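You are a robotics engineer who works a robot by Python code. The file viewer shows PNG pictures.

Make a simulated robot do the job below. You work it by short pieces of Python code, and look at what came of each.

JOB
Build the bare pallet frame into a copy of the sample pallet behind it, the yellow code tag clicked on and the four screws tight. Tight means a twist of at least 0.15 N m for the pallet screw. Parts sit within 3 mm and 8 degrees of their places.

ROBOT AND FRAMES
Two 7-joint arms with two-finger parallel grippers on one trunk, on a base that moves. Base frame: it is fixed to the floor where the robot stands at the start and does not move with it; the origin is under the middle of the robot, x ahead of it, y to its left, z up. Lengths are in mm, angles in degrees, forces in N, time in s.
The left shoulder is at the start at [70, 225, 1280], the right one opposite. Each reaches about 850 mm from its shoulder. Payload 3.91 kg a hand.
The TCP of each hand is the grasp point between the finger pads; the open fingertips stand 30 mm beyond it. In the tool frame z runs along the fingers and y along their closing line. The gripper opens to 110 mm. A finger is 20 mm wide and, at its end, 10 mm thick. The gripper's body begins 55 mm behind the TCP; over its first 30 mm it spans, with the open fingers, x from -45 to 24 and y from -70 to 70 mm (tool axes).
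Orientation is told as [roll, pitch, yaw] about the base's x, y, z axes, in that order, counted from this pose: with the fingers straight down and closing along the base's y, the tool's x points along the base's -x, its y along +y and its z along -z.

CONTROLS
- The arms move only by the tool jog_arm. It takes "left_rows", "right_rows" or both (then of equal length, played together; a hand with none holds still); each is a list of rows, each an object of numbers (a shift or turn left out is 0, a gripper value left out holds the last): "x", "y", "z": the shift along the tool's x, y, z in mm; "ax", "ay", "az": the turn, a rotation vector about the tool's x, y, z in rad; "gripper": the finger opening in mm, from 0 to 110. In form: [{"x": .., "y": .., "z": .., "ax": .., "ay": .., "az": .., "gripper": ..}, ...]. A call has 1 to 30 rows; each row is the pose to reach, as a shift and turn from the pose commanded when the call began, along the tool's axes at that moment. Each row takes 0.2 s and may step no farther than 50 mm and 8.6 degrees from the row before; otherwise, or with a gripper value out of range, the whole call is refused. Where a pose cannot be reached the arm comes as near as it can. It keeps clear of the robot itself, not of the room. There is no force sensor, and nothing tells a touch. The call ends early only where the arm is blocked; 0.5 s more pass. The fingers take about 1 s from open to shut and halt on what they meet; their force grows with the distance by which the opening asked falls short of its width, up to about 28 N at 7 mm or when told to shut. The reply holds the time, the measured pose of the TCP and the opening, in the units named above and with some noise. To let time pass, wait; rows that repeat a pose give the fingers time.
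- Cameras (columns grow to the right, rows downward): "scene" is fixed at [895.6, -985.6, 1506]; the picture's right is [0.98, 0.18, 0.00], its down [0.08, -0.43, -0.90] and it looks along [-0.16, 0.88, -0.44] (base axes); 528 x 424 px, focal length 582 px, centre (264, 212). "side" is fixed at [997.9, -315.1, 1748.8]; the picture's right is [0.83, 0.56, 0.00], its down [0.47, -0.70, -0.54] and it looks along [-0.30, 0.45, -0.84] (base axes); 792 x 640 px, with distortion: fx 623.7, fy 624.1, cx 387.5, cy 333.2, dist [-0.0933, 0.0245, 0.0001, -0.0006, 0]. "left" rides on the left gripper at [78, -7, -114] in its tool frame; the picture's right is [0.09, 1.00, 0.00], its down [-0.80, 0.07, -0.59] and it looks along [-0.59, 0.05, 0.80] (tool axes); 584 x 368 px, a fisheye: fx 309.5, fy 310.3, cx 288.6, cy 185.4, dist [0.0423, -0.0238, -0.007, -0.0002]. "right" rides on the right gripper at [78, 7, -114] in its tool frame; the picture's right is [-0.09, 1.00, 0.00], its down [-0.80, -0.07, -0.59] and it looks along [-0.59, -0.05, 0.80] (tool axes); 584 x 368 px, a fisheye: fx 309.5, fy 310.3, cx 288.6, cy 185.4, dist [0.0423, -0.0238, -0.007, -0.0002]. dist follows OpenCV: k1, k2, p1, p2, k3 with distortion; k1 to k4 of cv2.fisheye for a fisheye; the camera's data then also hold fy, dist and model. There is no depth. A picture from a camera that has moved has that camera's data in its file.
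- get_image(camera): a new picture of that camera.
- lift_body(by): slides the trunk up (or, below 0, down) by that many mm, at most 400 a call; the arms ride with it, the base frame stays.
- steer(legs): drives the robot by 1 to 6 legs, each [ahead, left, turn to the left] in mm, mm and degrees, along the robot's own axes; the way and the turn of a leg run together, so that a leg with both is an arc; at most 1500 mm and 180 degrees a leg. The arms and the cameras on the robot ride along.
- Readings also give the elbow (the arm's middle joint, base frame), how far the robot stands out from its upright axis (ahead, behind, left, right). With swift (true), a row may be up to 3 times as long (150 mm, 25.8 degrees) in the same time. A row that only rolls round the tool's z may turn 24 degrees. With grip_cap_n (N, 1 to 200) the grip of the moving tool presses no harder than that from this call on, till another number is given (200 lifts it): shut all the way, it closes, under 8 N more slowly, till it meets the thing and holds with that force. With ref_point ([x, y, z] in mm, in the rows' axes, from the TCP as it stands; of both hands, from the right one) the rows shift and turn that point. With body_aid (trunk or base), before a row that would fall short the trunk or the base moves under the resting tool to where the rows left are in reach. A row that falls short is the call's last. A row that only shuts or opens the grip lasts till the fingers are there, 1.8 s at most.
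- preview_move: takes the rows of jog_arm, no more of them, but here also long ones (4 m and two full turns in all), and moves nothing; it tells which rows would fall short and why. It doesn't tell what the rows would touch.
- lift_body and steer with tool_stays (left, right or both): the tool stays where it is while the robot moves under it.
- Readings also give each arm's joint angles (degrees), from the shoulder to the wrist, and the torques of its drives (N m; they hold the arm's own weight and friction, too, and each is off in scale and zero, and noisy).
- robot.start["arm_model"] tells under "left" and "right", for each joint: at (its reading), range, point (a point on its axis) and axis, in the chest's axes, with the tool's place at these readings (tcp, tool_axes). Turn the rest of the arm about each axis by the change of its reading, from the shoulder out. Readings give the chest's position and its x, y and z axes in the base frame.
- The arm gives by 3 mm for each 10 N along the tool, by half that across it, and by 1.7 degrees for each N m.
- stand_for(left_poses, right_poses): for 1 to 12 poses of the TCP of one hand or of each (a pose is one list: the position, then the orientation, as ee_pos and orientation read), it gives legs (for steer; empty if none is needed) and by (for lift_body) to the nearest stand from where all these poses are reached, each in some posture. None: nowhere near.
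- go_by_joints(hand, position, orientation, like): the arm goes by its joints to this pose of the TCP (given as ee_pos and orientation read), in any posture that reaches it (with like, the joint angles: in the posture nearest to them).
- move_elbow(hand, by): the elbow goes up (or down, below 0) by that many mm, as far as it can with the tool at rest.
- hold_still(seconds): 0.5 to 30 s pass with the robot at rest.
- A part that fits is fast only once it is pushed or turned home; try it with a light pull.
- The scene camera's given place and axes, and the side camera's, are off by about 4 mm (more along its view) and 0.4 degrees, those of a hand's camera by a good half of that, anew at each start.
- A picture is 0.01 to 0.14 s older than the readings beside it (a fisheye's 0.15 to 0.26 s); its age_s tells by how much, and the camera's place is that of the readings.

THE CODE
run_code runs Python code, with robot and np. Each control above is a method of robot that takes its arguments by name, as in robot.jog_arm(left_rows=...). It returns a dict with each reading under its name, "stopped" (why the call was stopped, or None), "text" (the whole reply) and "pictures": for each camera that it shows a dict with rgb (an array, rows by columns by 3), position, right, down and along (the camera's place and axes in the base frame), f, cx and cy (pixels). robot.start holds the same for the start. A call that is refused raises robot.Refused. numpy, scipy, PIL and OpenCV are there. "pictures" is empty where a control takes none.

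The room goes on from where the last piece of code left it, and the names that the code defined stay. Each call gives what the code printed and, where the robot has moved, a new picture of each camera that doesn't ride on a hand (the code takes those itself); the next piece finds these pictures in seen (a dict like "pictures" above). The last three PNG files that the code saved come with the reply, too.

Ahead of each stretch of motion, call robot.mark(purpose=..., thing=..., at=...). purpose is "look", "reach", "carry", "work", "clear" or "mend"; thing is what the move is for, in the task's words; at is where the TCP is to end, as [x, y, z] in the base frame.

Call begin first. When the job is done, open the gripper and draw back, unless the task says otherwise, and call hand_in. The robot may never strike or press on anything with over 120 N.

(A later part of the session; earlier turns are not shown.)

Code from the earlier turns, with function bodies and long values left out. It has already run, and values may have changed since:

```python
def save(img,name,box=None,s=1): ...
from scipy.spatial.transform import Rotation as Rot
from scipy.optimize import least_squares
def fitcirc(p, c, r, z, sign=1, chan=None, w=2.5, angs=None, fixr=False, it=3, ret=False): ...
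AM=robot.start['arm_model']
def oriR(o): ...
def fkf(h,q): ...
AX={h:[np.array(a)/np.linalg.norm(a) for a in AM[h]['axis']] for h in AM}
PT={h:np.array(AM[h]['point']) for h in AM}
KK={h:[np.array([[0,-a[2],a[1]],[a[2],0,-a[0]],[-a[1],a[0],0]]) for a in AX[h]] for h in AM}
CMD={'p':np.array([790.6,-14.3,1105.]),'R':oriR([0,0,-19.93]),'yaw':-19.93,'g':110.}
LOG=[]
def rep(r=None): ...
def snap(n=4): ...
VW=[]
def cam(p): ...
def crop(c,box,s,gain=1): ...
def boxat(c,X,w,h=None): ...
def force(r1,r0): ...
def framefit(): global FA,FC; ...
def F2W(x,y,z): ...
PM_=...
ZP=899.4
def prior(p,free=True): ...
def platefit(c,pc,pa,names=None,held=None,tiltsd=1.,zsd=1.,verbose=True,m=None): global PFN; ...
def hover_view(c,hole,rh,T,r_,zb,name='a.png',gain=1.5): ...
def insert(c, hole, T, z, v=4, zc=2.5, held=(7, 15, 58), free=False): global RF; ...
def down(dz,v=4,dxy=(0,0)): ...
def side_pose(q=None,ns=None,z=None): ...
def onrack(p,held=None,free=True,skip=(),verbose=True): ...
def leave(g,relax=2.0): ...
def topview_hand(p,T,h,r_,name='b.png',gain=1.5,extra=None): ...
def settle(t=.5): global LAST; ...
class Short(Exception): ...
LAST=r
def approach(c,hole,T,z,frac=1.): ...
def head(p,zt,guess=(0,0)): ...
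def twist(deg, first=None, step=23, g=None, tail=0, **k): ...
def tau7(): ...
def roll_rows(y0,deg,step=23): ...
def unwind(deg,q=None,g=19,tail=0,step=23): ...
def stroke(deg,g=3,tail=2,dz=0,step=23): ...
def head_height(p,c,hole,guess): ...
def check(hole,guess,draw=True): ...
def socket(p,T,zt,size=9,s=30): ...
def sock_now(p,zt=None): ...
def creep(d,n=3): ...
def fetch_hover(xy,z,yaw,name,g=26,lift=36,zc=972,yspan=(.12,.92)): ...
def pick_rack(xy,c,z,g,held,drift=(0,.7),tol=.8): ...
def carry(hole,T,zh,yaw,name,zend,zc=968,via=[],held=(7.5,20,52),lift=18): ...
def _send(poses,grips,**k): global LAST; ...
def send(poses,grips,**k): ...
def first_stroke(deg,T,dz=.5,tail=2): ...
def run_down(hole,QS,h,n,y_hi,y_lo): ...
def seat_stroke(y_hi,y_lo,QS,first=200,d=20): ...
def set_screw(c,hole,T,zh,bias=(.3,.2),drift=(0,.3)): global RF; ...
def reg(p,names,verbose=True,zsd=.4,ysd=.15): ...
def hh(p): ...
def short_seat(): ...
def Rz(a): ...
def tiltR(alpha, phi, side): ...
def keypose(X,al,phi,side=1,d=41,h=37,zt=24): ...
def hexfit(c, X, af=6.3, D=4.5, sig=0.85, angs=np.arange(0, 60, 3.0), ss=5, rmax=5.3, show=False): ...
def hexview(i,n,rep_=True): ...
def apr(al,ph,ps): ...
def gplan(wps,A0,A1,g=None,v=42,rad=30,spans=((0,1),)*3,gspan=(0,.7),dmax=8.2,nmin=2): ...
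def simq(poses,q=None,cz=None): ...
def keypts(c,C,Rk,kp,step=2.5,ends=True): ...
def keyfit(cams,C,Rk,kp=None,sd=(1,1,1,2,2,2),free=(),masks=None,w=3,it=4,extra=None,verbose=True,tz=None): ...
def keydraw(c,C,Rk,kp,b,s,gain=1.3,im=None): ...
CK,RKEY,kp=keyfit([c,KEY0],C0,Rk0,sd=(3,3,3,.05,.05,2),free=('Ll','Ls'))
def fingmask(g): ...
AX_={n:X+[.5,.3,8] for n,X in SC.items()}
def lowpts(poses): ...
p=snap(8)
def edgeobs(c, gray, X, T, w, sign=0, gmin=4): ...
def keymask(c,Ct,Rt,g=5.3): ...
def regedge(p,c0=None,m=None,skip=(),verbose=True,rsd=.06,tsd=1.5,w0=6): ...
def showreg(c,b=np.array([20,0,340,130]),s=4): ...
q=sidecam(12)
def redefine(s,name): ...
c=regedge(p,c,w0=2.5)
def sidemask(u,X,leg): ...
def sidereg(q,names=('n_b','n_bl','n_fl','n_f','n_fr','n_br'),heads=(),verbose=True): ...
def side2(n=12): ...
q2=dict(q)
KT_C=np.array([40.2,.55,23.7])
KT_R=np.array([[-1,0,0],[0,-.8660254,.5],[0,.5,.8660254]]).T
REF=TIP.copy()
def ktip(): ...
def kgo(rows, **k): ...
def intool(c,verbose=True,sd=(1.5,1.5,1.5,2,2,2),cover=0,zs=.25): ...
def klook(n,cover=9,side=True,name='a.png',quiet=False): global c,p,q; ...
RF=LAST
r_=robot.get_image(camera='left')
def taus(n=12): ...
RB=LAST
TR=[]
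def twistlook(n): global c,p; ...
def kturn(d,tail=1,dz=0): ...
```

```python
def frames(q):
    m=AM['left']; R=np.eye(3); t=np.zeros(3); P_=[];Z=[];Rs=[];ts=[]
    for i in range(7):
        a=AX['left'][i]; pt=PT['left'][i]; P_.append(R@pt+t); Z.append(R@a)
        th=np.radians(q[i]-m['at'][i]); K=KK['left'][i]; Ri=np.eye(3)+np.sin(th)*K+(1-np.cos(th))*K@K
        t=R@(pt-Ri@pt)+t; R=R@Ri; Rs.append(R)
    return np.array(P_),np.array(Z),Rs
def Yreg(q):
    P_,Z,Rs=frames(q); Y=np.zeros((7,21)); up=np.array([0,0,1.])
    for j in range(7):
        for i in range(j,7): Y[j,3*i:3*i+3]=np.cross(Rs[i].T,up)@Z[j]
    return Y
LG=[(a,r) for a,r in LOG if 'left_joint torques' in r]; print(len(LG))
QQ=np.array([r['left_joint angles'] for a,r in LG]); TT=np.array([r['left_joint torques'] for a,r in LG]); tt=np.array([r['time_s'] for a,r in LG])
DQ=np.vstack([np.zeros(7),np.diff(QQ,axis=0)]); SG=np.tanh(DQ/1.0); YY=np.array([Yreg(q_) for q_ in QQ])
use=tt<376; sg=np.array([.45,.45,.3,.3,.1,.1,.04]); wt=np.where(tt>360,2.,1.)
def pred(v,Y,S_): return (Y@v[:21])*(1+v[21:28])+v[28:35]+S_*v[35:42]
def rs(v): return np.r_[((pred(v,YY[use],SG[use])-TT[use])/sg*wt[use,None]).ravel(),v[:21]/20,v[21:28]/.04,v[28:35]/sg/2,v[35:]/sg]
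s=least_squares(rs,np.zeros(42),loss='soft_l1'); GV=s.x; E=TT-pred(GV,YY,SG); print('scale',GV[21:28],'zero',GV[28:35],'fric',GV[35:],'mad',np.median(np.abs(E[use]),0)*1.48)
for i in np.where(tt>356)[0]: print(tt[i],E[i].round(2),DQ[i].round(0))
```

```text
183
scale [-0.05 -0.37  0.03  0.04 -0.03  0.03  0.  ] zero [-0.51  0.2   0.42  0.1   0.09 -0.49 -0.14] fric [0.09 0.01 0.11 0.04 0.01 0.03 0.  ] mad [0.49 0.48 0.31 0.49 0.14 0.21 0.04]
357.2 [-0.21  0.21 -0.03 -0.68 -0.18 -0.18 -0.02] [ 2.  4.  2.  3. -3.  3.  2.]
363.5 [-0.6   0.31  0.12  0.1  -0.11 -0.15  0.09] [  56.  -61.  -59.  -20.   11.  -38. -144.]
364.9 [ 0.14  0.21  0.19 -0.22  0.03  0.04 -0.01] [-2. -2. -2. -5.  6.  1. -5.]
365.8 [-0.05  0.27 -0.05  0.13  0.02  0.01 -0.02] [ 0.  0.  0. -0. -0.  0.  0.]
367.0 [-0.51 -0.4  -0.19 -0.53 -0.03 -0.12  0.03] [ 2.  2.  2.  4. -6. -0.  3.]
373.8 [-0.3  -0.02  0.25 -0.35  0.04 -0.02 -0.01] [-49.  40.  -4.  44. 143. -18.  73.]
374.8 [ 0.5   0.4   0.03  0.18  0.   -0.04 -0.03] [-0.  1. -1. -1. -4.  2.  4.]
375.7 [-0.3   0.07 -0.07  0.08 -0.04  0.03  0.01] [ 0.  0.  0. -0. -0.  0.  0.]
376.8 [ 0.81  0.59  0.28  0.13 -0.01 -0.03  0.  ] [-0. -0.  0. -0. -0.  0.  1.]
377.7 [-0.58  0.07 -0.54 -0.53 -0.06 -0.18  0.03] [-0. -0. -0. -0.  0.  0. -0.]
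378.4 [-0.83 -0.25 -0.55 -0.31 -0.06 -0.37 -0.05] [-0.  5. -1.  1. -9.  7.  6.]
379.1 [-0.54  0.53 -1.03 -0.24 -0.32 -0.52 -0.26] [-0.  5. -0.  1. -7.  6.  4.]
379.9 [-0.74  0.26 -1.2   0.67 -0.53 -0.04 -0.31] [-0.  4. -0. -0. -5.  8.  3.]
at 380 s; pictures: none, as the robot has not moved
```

```python
def resid(r): 
    q_=np.array(r['left_joint angles']); return np.array(r['left_joint torques'])-pred(GV,Yreg(q_),np.zeros(7))
def wrench(rs_,base=None,verbose=True,msd=.06):
    rs_=rs_ if isinstance(rs_,list) else [rs_]; r=rs_[-1]; q_=np.array(r['left_joint angles']); e,Re,J,_=fkf('left',q_); P_,Z,_=frames(q_); Rb=np.array(r['chest axes']).T
    tip=e+Re@REF; Jt=np.hstack([np.cross(Z,tip-P_)/1000,Z]); dt=np.mean([resid(x) for x in rs_],0)-(0 if base is None else base)
    sg=np.array([.45,.45,.3,.33,.08,.09,.035])/np.sqrt(min(len(rs_),2)); A_=np.vstack([Jt/sg[:,None],np.diag([1/15]*3+[1/msd]*2+[1/3])]); Ci=np.linalg.inv(A_.T@A_)
    w=Ci@A_.T@np.r_[dt/sg,np.zeros(6)]
    if verbose: print('F',Rb@w[:3],'clockwise twist %.2f +- %.2f'%(-w[5],np.sqrt(Ci[5,5])),'chi',np.abs((Jt@w-dt)/sg).max().round(1))
    return Rb@w[:3],-w[5]
B0=np.mean([resid(r) for a,r in LG if 373<r['time_s']<377],0); print(B0)
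for a,r in LG[-5:]: wrench(r,B0)
```

```text
[ 0.14  0.26  0.09  0.01 -0.   -0.01 -0.  ]
F [ 0.39 -0.1   0.02] clockwise twist -0.04 +- 0.10 chi 1.1
F [ 0.21  0.6  -1.59] clockwise twist 0.02 +- 0.10 chi 0.8
F [-1.38  0.97 -0.37] clockwise twist 0.07 +- 0.10 chi 1.7
F [-2.47  2.35  0.07] clockwise twist 0.41 +- 0.10 chi 1.3
F [-4.15  1.37  1.54] clockwise twist 0.61 +- 0.10 chi 0.9
at 380 s; pictures: none, as the robot has not moved
```

```python
def palletmove(q,verbose=True):
    A_=[];b_=[];used=[]
    items=[(n,F2W(x,y,ZP),r_,1) for n,(x,y,r_) in PM_.items() if n[0]=='n']+[(n,X,6.5,-1) for n,X in AX_.items()]
    for n,X0,r_,sn in items:
        X,rf,e=fitcirc(q,X0,r_,X0[2],w=2.5,sign=sn); d=(X-X0)[:2]; x,y=X0[:2]-FC
        if e<.24 and abs(rf-r_+.3)<.5 and np.linalg.norm(d)<3.5: A_+=[[1,0,-y],[0,1,x]]; b_+=list(d); used.append((n,d.round(1).tolist()))
    s=least_squares(lambda v:np.array(A_)@v-b_,np.zeros(3),loss='soft_l1',f_scale=.25).x
    print('pallet shift',s[:2],'turn %.2f'%np.degrees(s[2]),used if verbose else ''); return s
palletmove(q2); qq=side2(); palletmove(qq)
b=boxat(qq,np.r_[FC,ZP],180,150); save(np.hstack([crop(q2,b,4),crop(qq,b,4)]),'a.png')
```

```text
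pallet shift [ 0.07 -0.24] turn 0.27 [('n_b', [0.1, 0.1]), ('n_fl', [-0.2, -0.3]), ('n_br', [0.5, -0.8]), ('n_bl', [0.0, 0.0]), ('BL', [-0.2, 0.0]), ('FL', [-0.5, -0.4])]
pallet shift [ 0.07 -0.35] turn 0.33 [('n_b', [0.2, 0.1]), ('n_br', [0.4, -0.7]), ('BL', [-0.1, 0.1]), ('BR', [0.1, -0.0]), ('FL', [-0.5, -0.6])]
at 380 s; pictures: a.png
```

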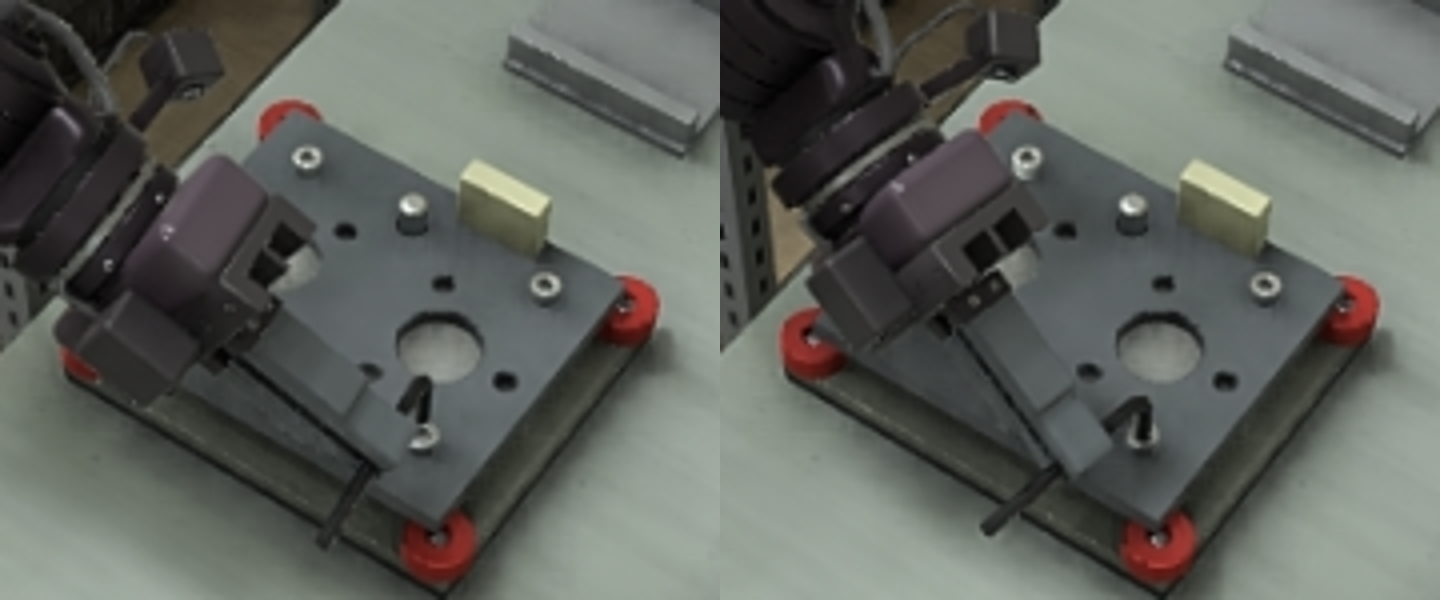

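```python
KOFF=np.array([-.3,2.3,1.5])
def kout(back=3.5):
    a=CMD['A'][0]; return [([0,0,.4],a+back*.6),([0,0,1],a+back),([0,0,3.5],a+back),([0,0,8],a+back)]
def khop(n,al,name,back=3.5,hz=3,top=16,preview=False,via=[]):
    global CMD
    sv=dict(CMD); t0=ktip(); first=[(t0+np.array(d)-apr(a,60,-90)@REF,apr(a,60,-90)) for d,a in kout(back)]; A0=(CMD['A'][0]+back,60,-90); A1=(al,60,-90)
    # plan the tip's way, then hang the hand on it
    CMD['p']=t0+[0,0,8]; CMD['R']=first[-1][1]; tg=AX_[n]+[0,0,hz]-KOFF; zt=AX_[n][2]+top
    ps,_=gplan([np.r_[t0[:2],zt]]+via+[np.r_[tg[:2],zt],tg+[0,0,3]],A0,A1,rad=12,v=24,spans=((.08,.9),)*3,dmax=6); CMD.update(sv)
    ps+=[(tg+[0,0,1],ps[-1][1])]+[(tg,ps[-1][1])]*3; poses=first+[(t-R@REF,R) for t,R in ps]
    if preview: print(len(poses)); simq(poses); return print(send(poses,[0]*len(poses),preview=True,ref_point=REF)['text'])
    robot.mark(purpose='carry',thing='hex key to the %s screw'%name,at=(AX_[n]-apr(*A1)@REF).tolist())
    send(poses,[0]*len(poses),ref_point=REF); CMD['A']=A1; rep()
khop('BL',25,'back left',preview=True)
khop('BL',25,'back left'); RF=LAST
e=klook('BL',cover=6); print(hexfit(c,AX_['BL'],angs=np.arange(0,60,6.),af=6.4) if False else '')
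```

```text
18
0 [690. 166. 947.] [  26.   87. -102.  128.   58.  -34.  -29.] 0.2
4 [691. 165. 958.] [  27.   88. -101.  130.   58.  -36.  -29.] 0.0
8 [704. 206. 967.] [  28.   85. -100.  129.   69.  -53.  -30.] 0.0
12 [718. 252. 960.] [ 29.  81. -98. 123.  76. -67. -29.] 0.3
16 [718. 252. 953.] [ 29.  80. -98. 122.  76. -67. -28.] 0.0
17 [718. 252. 953.] [ 29.  80. -98. 122.  76. -67. -28.] 0.0
every row is in reach
t 383.5 cmd [717.81 252.04 952.95] -97 meas [716.8, 253.7, 953.8] [59.8, 0.2, -65.0] w 5.3 
  q [26.6, 80.0, -96.4, 123.0, 78.9, -66.6, -30.8] tau [4.87, 6.62, 4.19, 4.24, 1.39, 0.51, -0.15] chest [225.8, -39.2, 1310.0]
corner [40.47  0.45 22.89] tip [ 40.77 -27.86  39.2 ] key turned in pads (about long leg, short leg, normal) [-0.04 -1.1   0.53]
tool-cmd [-0.14  3.02  1.55] ['B_f', 'B_b', 'n_b', 'n_fl', 'n_br', 'n_bl', 'BL'] tip-socket [-0.07  0.74  3.06] (refit) [-1.01  0.93  3.39] alpha 25.1
at 384 s; pictures: scene, side, a.png
```

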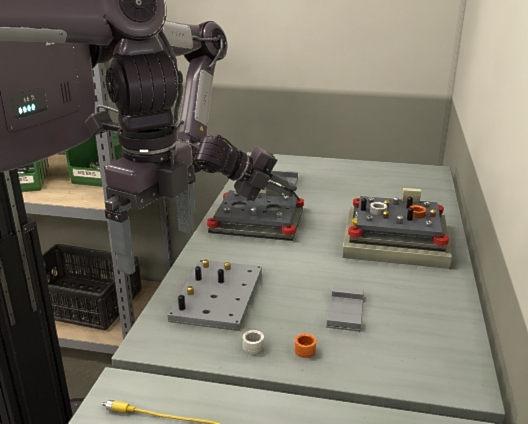

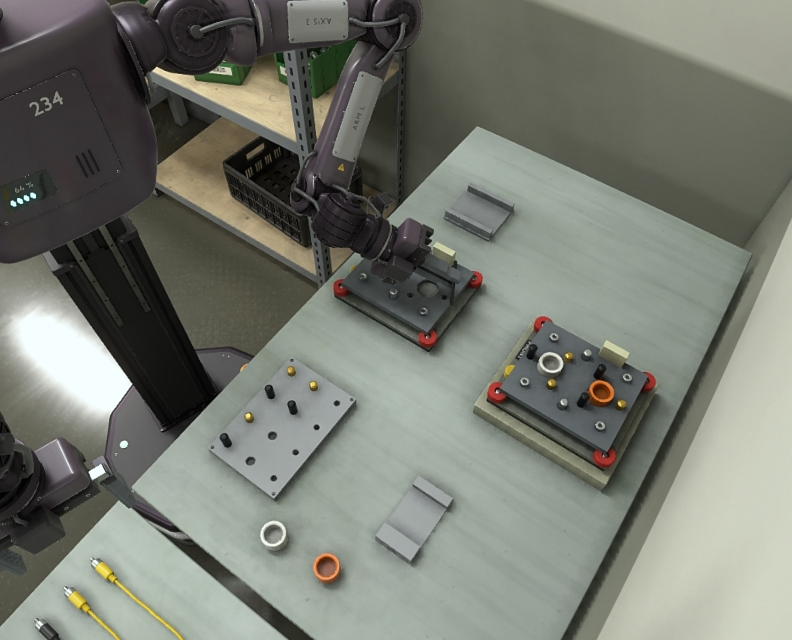

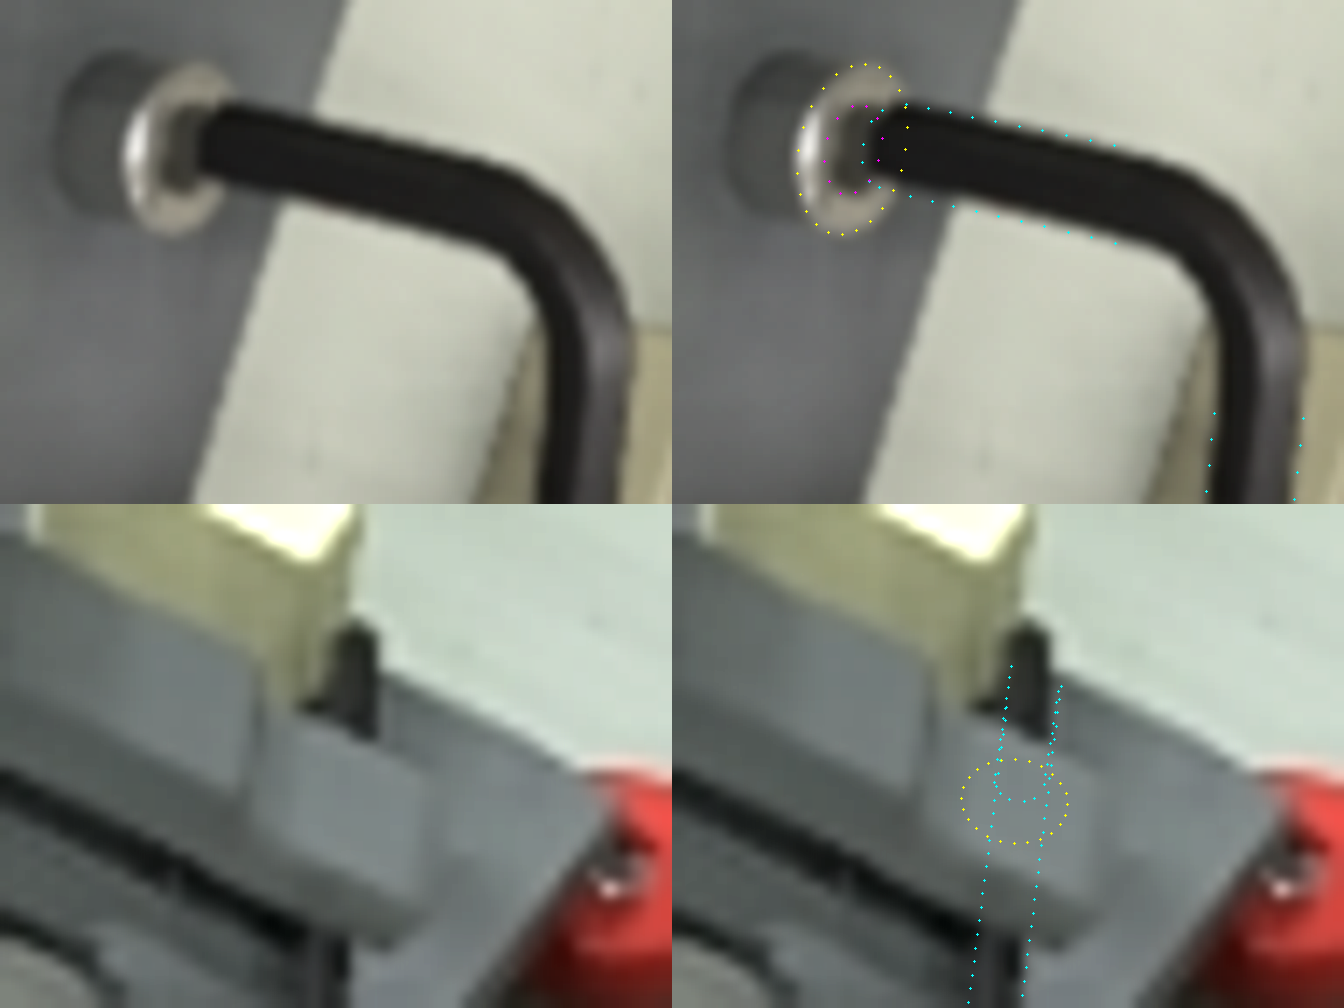

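```python
for cov in(6,9,12): intool(c,cover=cov,sd=(1,1,1,.6,1.5,1.5))
print('before')
for i in (-9,-8,-7,-6):
    print(VW[i]['r']['time_s'],end=' '); intool(cam(VW[i]),cover=9,sd=(1,1,1,.6,1.5,1.5))
def sidemask2(u,X,leg): return (leg==0 and 22<X[0]<64) or leg==1
Cq,Rq,tq=intool(c,cover=9,sd=(1,1,1,.6,1.5,1.5))
Cs,Rs,_=keyfit([c,q],c['t']+c['R']@Cq,c['R']@Rq,kp,sd=(2,2,2,.6,3,3),masks=[lambda u,X,leg: fingmask(5.3)(u) or (leg==1 and X[1]>24),sidemask2],w=2)
print('both: corner',c['R'].T@(Cs-c['t']),np.degrees(Rot.from_matrix(KT_R.T@c['R'].T@Rs).as_rotvec()),'tip-socket',Cs+Rs[:,1]*kp['Ls']-AX_['BL'])
b=boxat(q,Cs+Rs[:,0]*40,60,70); save(keydraw(q,Cs,Rs,kp,b,12,1.5),'b.png')
```

```text
corner [40.47  0.45 22.89] tip [ 40.77 -27.86  39.2 ] key turned in pads (about long leg, short leg, normal) [-0.04 -1.1   0.53]
corner [40.43  0.48 23.19] tip [ 40.64 -27.84  39.48] key turned in pads (about long leg, short leg, normal) [-0.09 -0.68  0.37]
corner [40.37  0.51 23.44] tip [ 40.52 -27.82  39.69] key turned in pads (about long leg, short leg, normal) [-0.16 -0.32  0.26]
before
375.7 corner [40.13  0.56 23.67] tip [ 40.29 -27.87  39.76] key turned in pads (about long leg, short leg, normal) [-0.48  0.09  0.27]
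376.8 corner [40.08  0.59 23.68] tip [ 40.25 -27.82  39.82] key turned in pads (about long leg, short leg, normal) [-0.4   0.14  0.29]
377.7 corner [40.09  0.58 23.65] tip [ 40.27 -27.83  39.78] key turned in pads (about long leg, short leg, normal) [-0.41  0.08  0.31]
377.7 corner [40.09  0.59 23.67] tip [ 40.26 -27.83  39.79] key turned in pads (about long leg, short leg, normal) [-0.43  0.11  0.3 ]
corner [40.43  0.48 23.19] tip [ 40.64 -27.84  39.48] key turned in pads (about long leg, short leg, normal) [-0.09 -0.68  0.37]
key: shift [-0.16 -0.52 -0.96  0.07 -0.66  0.41] {} bias [-0.46 -0.07] n [(13, 10, 0), (33, 0, 6)] mad 0.16
both: corner [40.57  0.46 22.1 ] [-0.03 -1.33  0.79] tip-socket [-1.73  0.87  3.79]
at 384 s; pictures: b.png
```

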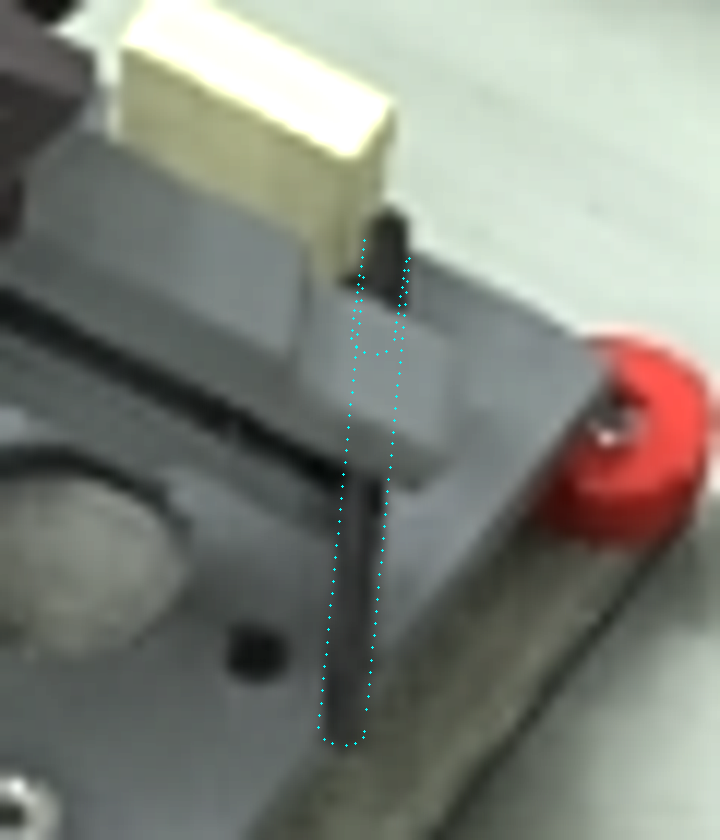

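```python
Rt=KT_R@Rot.from_rotvec(np.radians([0,-.9,.3])).as_matrix(); Ct=np.array([40.45,.48,22.9]); TIP=Ct+Rt[:,1]*kp['Ls']; KT_C[2]=23.55; print(TIP,c['t']+c['R']@TIP-AX_['BL'])
robot.mark(purpose='work',thing='hex key into the back left screw',at=(AX_['BL']-[0,0,3.2]-CMD['R']@TIP).tolist())
d=np.array([.9,-.45,0]); a=CMD['A'][0]; kgo([(d+[0,0,-1.3],a)]+[(d+[0,0,-2.6],a)]*3); rep(); R_a=LAST
e=klook('BL',cover=9,side=False)
```

```text
[ 40.62 -27.82  39.23] [-0.91  0.81  3.41]
t 384.4 cmd [718.71 251.59 950.35] -97 meas [717.5, 252.3, 951.5] [59.9, 0.0, -65.0] w 5.3 
  q [26.6, 79.6, -96.3, 122.5, 78.6, -66.6, -30.4] tau [4.86, 6.93, 4.55, 4.34, 1.2, 0.55, -0.1] chest [225.9, -39.3, 1310.0]
corner [40.3   0.64 22.67] tip [ 40.94 -27.73  38.87] key turned in pads (about long leg, short leg, normal) [-0.27 -0.82  1.12]
tool-cmd [-0.41  2.2   1.41] ['B_f', 'B_b', 'n_b', 'n_fl', 'n_br', 'n_bl', 'BL'] tip-socket [-0.33 -0.47  0.66] (refit) [-0.72 -0.3   0.92] alpha 25.2
at 384 s; pictures: scene, side, a.png
```

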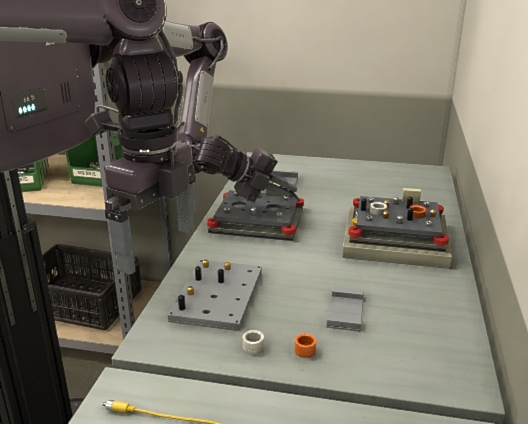

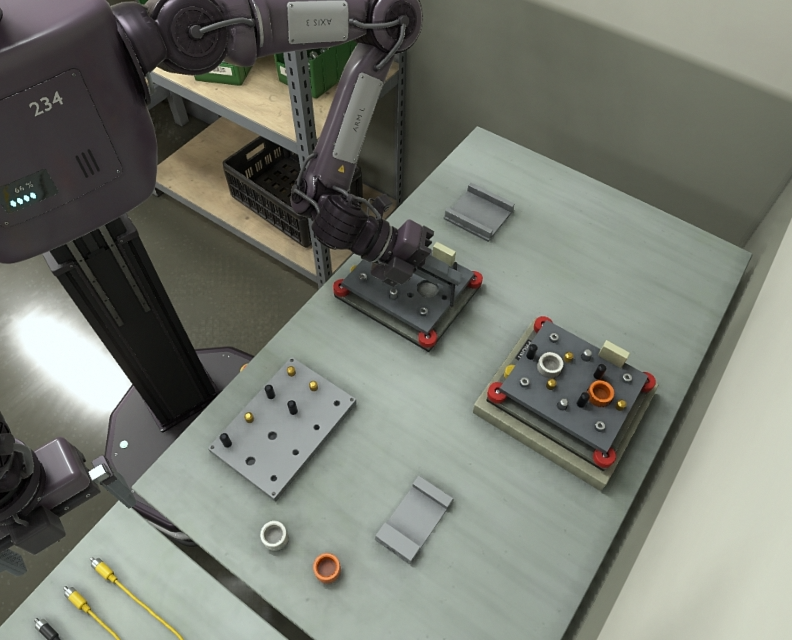

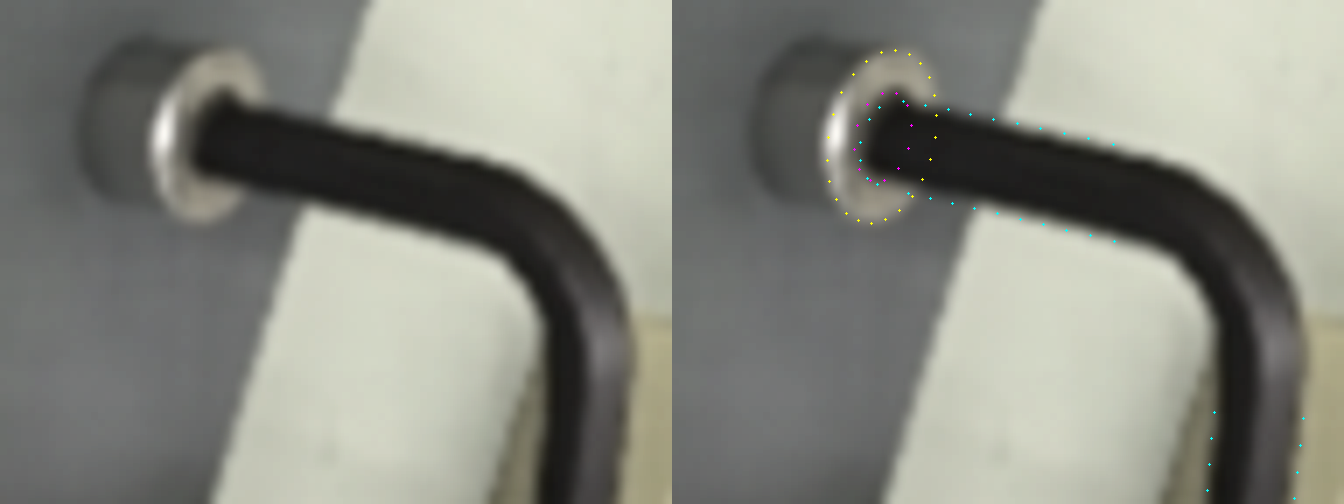

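```python
d=np.array([.45,.45,0]); a=CMD['A'][0]; kgo([(d+[0,0,-.3],a),(d+[0,0,-1.4],a),(d+[0,0,-2.6],a)]+[(d+[0,0,-3.3],a)]*3); rep()
B0=np.mean([resid(RF),resid(R_a)],0); wrench(LAST,B0)
e=klook('BL',cover=13,side=False)
```

```text
t 386.1 cmd [719.16 252.04 947.05] -97 meas [717.5, 252.9, 949.6] [60.0, 0.1, -65.1] w 5.3 
  q [26.4, 79.2, -96.3, 121.8, 78.1, -66.5, -29.8] tau [5.24, 6.13, 4.58, 4.86, 1.18, 0.71, -0.11] chest [225.9, -39.0, 1310.0]
F [-0.2  -1.46  0.32] clockwise twist 0.04 +- 0.10 chi 0.3
corner [40.12  0.72 22.76] tip [ 40.79 -27.65  38.94] key turned in pads (about long leg, short leg, normal) [-0.3  -0.63  1.19]
tool-cmd [-0.05  2.27  1.19] ['B_f', 'B_b', 'n_b', 'n_fl', 'n_bl', 'BL'] tip-socket [ 0.56  0.08 -2.83] (refit) [ 0.33  0.17 -2.54] alpha 25.1
at 386 s; pictures: scene, side, a.png
```

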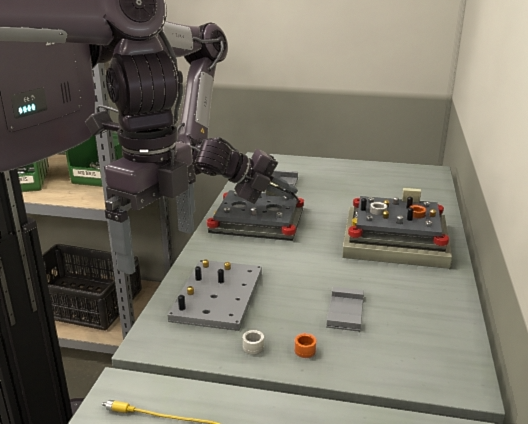

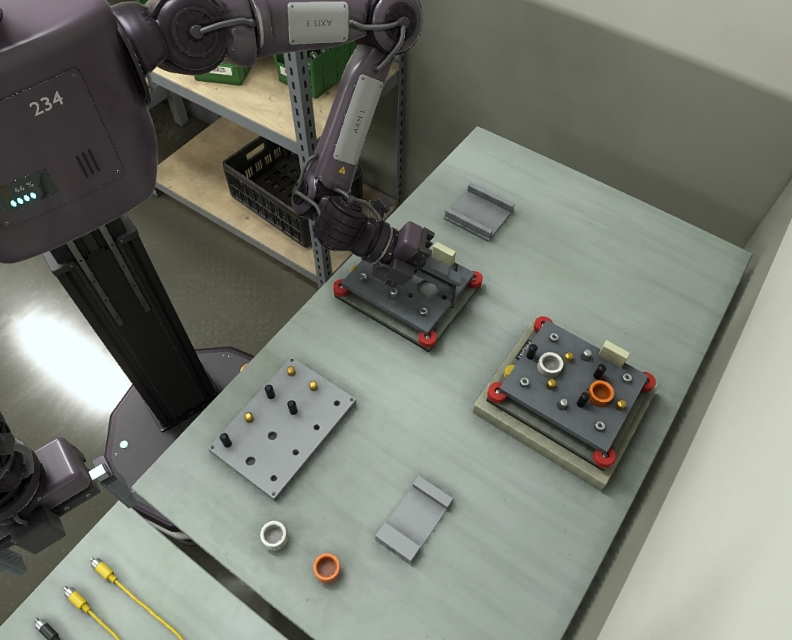

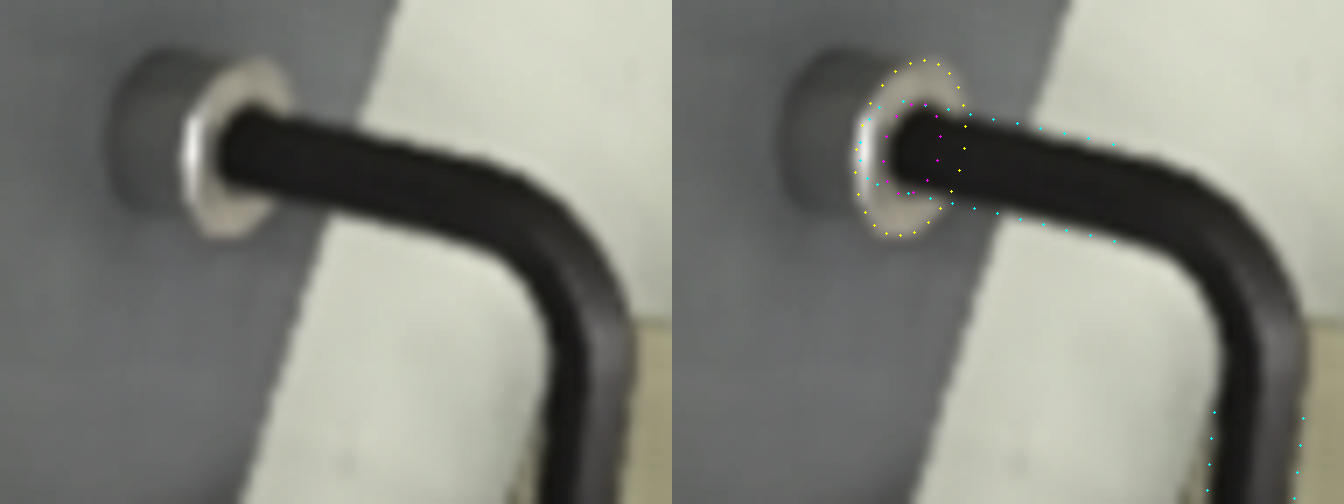

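```python
def tighten(n,name,first=7,step=4,goal=.36,amax=34,dz=1.0):
    a0=CMD['A'][0]; robot.mark(purpose='work',thing='tighten the %s screw with the hex key'%name,at=(ktip()-apr(a0-18,60,-90)@REF).tolist())
    B=np.mean([resid(r) for a,r in LOG[-3:]],0); lag=lambda r:np.degrees(np.arctan2(*oriR(r['left_orientation'])[[1,0],2]))-CMD['A'][0]; l0=lag(LAST); hit=0
    kturn(first,dz=dz)
    while True:
        print('turned',a0-CMD['A'][0],'tau7',tau7(),'lag %.2f'%(lag(LAST)-l0),'w',LAST['left_width'],end=' '); F,t=wrench(LAST,B); hit=hit+1 if t>.24 else 0
        if (t>goal and hit>=2) or t>.6 or a0-CMD['A'][0]>=amax: break
        kturn(step if t<.24 else 3)
    return B
B=tighten('BL','back left')
e=klook('BL',cover=13,side=False)
```

```text
turned 7 tau7 -0.19 lag 0.13 w 5.3 F [-0.92 -0.36 -0.91] clockwise twist 0.22 +- 0.10 chi 0.8
turned 11 tau7 -0.22 lag 0.11 w 5.3 F [-3.57 -1.44 -2.09] clockwise twist 0.56 +- 0.10 chi 1.6
turned 14 tau7 -0.31 lag 0.11 w 5.3 F [-4.49 -1.83  0.7 ] clockwise twist 0.66 +- 0.10 chi 1.9
corner [40.09  0.21 22.84] tip [ 40.34 -28.2   38.98] key turned in pads (about long leg, short leg, normal) [-0.4  -0.91  0.45]
tool-cmd [0.7  2.46 1.99] ['B_f', 'B_b', 'n_b', 'n_fl', 'n_bl', 'BL'] tip-socket [ 1.32  0.17 -3.4 ] (refit) [ 0.98 -0.19 -3.6 ] alpha 11.1
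at 389 s; pictures: scene, side, a.png
```

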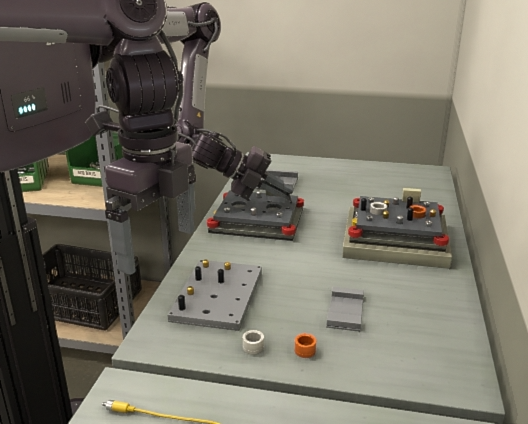

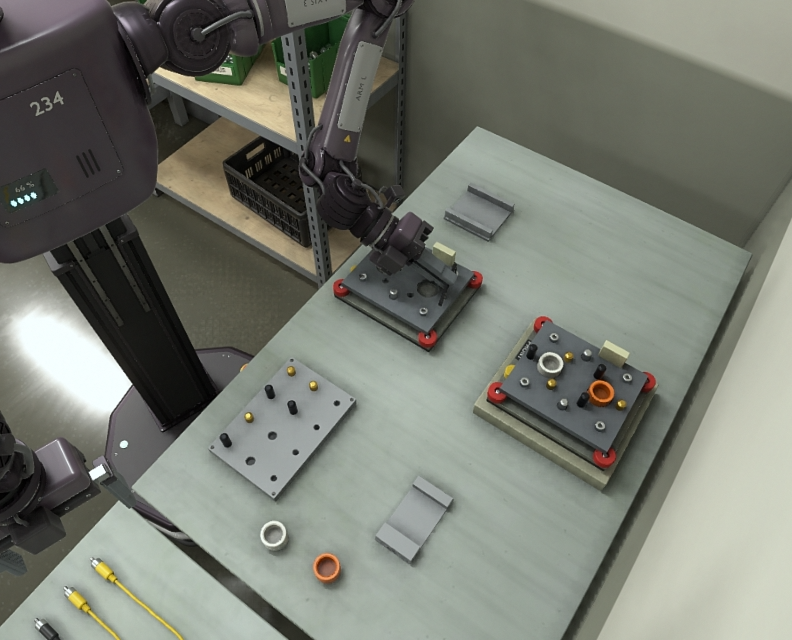

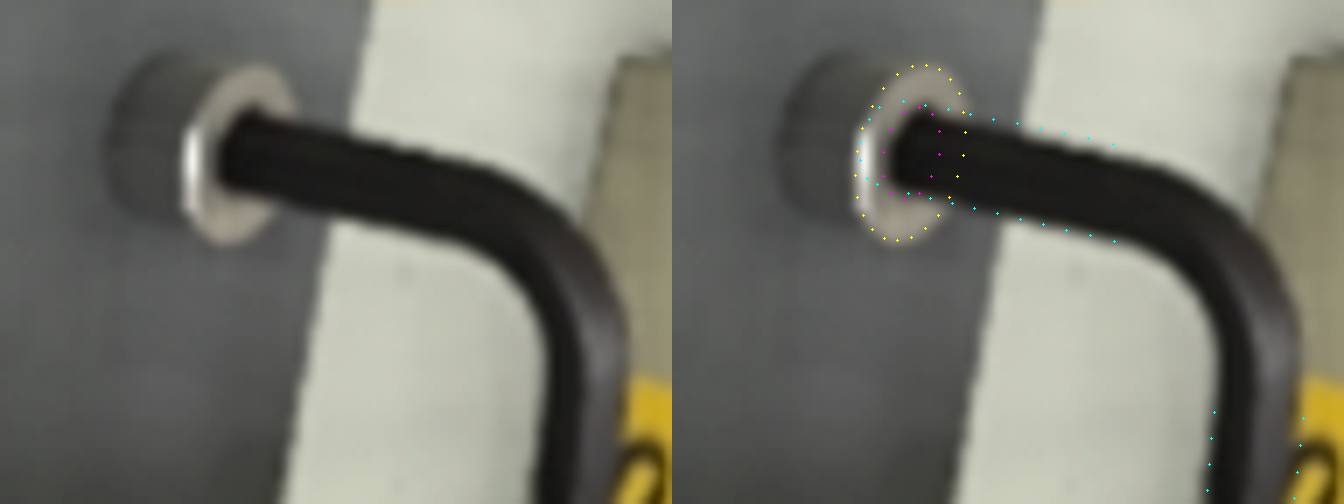

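```python
kturn(3); print('tau7',tau7(),LAST['left_orientation'],CMD['A'],LAST['left_width']); wrench(LAST,B)
e=klook('BL',cover=13,side=False)
for al in(-5.5,-65.5): print(al); khop('FL',al,'front left',preview=True,top=22)
```

```text
tau7 -0.34 [60.3, -0.5, -81.5] (8, 60, -90) 5.4
F [-4.82 -0.75 -1.89] clockwise twist 0.88 +- 0.10 chi 1.5
corner [40.09  0.23 22.8 ] tip [ 40.31 -28.16  38.98] key turned in pads (about long leg, short leg, normal) [-0.31 -1.01  0.39]
tool-cmd [1.21 2.19 1.63] ['B_f', 'B_b', 'n_b', 'n_fl', 'n_bl', 'BL'] tip-socket [ 1.96 -0.   -3.68] (refit) [ 1.62 -0.37 -3.85] alpha 8.3
-5.5
17
0 [708. 254. 946.] [ 23.  89. -98. 124.  62. -48. -17.] 0.2
4 [709. 254. 960.] [ 24.  91. -97. 126.  61. -50. -18.] 0.1
8 [628. 258. 973.] [  14.   96. -107.  134.   77.  -31.  -28.] 0.0
12 [571. 262. 956.] [  40.   94. -146.  131.   83.  -17.  -32.] 2.5
13 [571. 262. 954.] [  40.   94. -146.  130.   83.  -17.  -32.] 3.1
14 [571. 262. 953.] [  41.   94. -146.  130.   83.  -17.  -32.] 3.4
15 [571. 262. 953.] [  41.   94. -146.  130.   83.  -17.  -32.] 3.4
16 [571. 262. 953.] [  41.   94. -146.  130.   83.  -17.  -32.] 3.4
every row is in reach
-65.5
26
0 [708. 254. 946.] [ 23.  89. -98. 124.  62. -48. -17.] 0.2
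4 [709. 254. 956.] [ 24.  90. -97. 126.  61. -50. -18.] 0.0
8 [674. 259. 973.] [  19.  102. -101.  130.   59.  -28.  -18.] 0.0
12 [622. 273. 973.] [  13.  109. -106.  124.   59.    4.  -20.] 0.0
16 [576. 291. 973.] [   8.  111. -106.  114.   59.   30.  -24.] 0.0
20 [550. 302. 958.] [   6.  108. -104.  106.   57.   43.  -28.] 0.1
24 [550. 302. 953.] [   6.  107. -104.  105.   57.   42.  -28.] 0.0
25 [550. 302. 953.] [   6.  107. -104.  105.   57.   42.  -28.] 0.0
every row is in reach
at 389 s; pictures: scene, side, a.png
```

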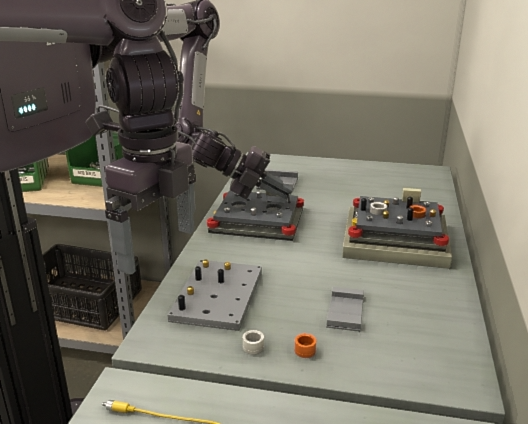

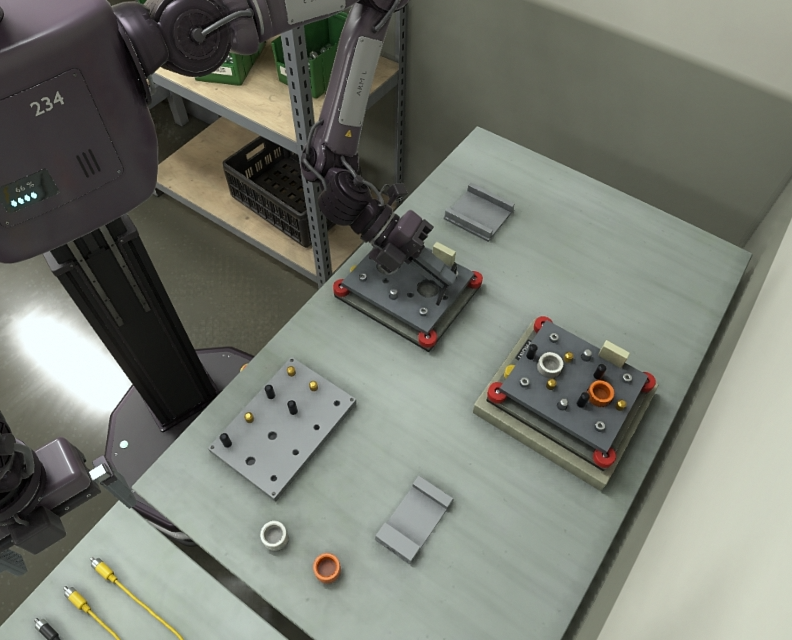

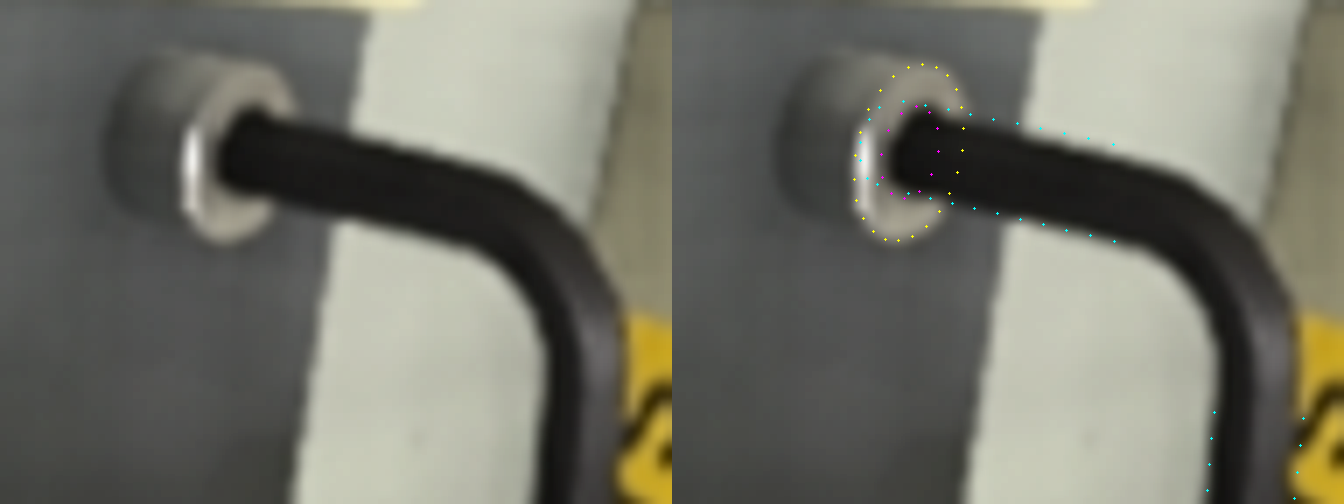

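```python
khop('FL',-65.5,'front left',top=22,hz=7); RF=LAST
e=klook('FL',cover=0)
Cq,Rq,tq=intool(c,cover=0,sd=(1.5,1.5,1.5,.6,3,3),zs=1)
Cs,Rs,_=keyfit([c,q],c['t']+c['R']@Cq,c['R']@Rq,kp,sd=(2,2,2,1,3,3),masks=[fingmask(5.3),lambda u,X,leg: leg==0 and 24<X[0]<58],w=2)
print('both: corner',c['R'].T@(Cs-c['t']),np.degrees(Rot.from_matrix(KT_R.T@c['R'].T@Rs).as_rotvec()),'tip-socket',Cs+Rs[:,1]*kp['Ls']-AX_['FL'])
b=boxat(q,Cs+Rs[:,0]*30,80,60); save(keydraw(q,Cs,Rs,kp,b,12,1.3),'b.png'); save(showreg(c,np.array([0,0,400,200]),3),'c.png')
```

```text
t 395.3 cmd [550.5  302.18 956.95] -97 meas [550.4, 302.8, 958.6] [60.0, -0.1, -155.2] w 5.3 
  q [7.5, 108.7, -105.3, 106.7, 56.2, 42.8, -29.0] tau [0.05, 11.03, 0.26, -0.55, 1.69, 0.71, -0.09] chest [226.0, -38.1, 1308.7]
corner [40.41  0.65 22.27] tip [ 41.17 -27.31  39.16] key turned in pads (about long leg, short leg, normal) [ 1.15 -1.5   1.31]
tool-cmd [-0.08  2.17  0.8 ] ['B_f', 'n_f', 'n_fr', 'n_fl', 'FL'] tip-socket [0.3  0.83 6.64] (refit) [0.88 0.89 7.11] alpha -65.3
corner [40.04  0.71 23.1 ] tip [ 41.08 -27.4   39.72] key turned in pads (about long leg, short leg, normal) [ 0.63 -2.32  1.8 ]
key: shift [-0.14 -0.59 -1.    0.45 -0.43  0.35] {} bias [-0.43 -0.19] n [(14, 22, 6), (28, 22, 8)] mad 0.14
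both: corner [40.13  0.7  21.93] [ 1.08 -2.74  2.16] tip-socket [0.92 1.27 7.34]
at 395 s; pictures: scene, side, a.png, b.png, c.png
```

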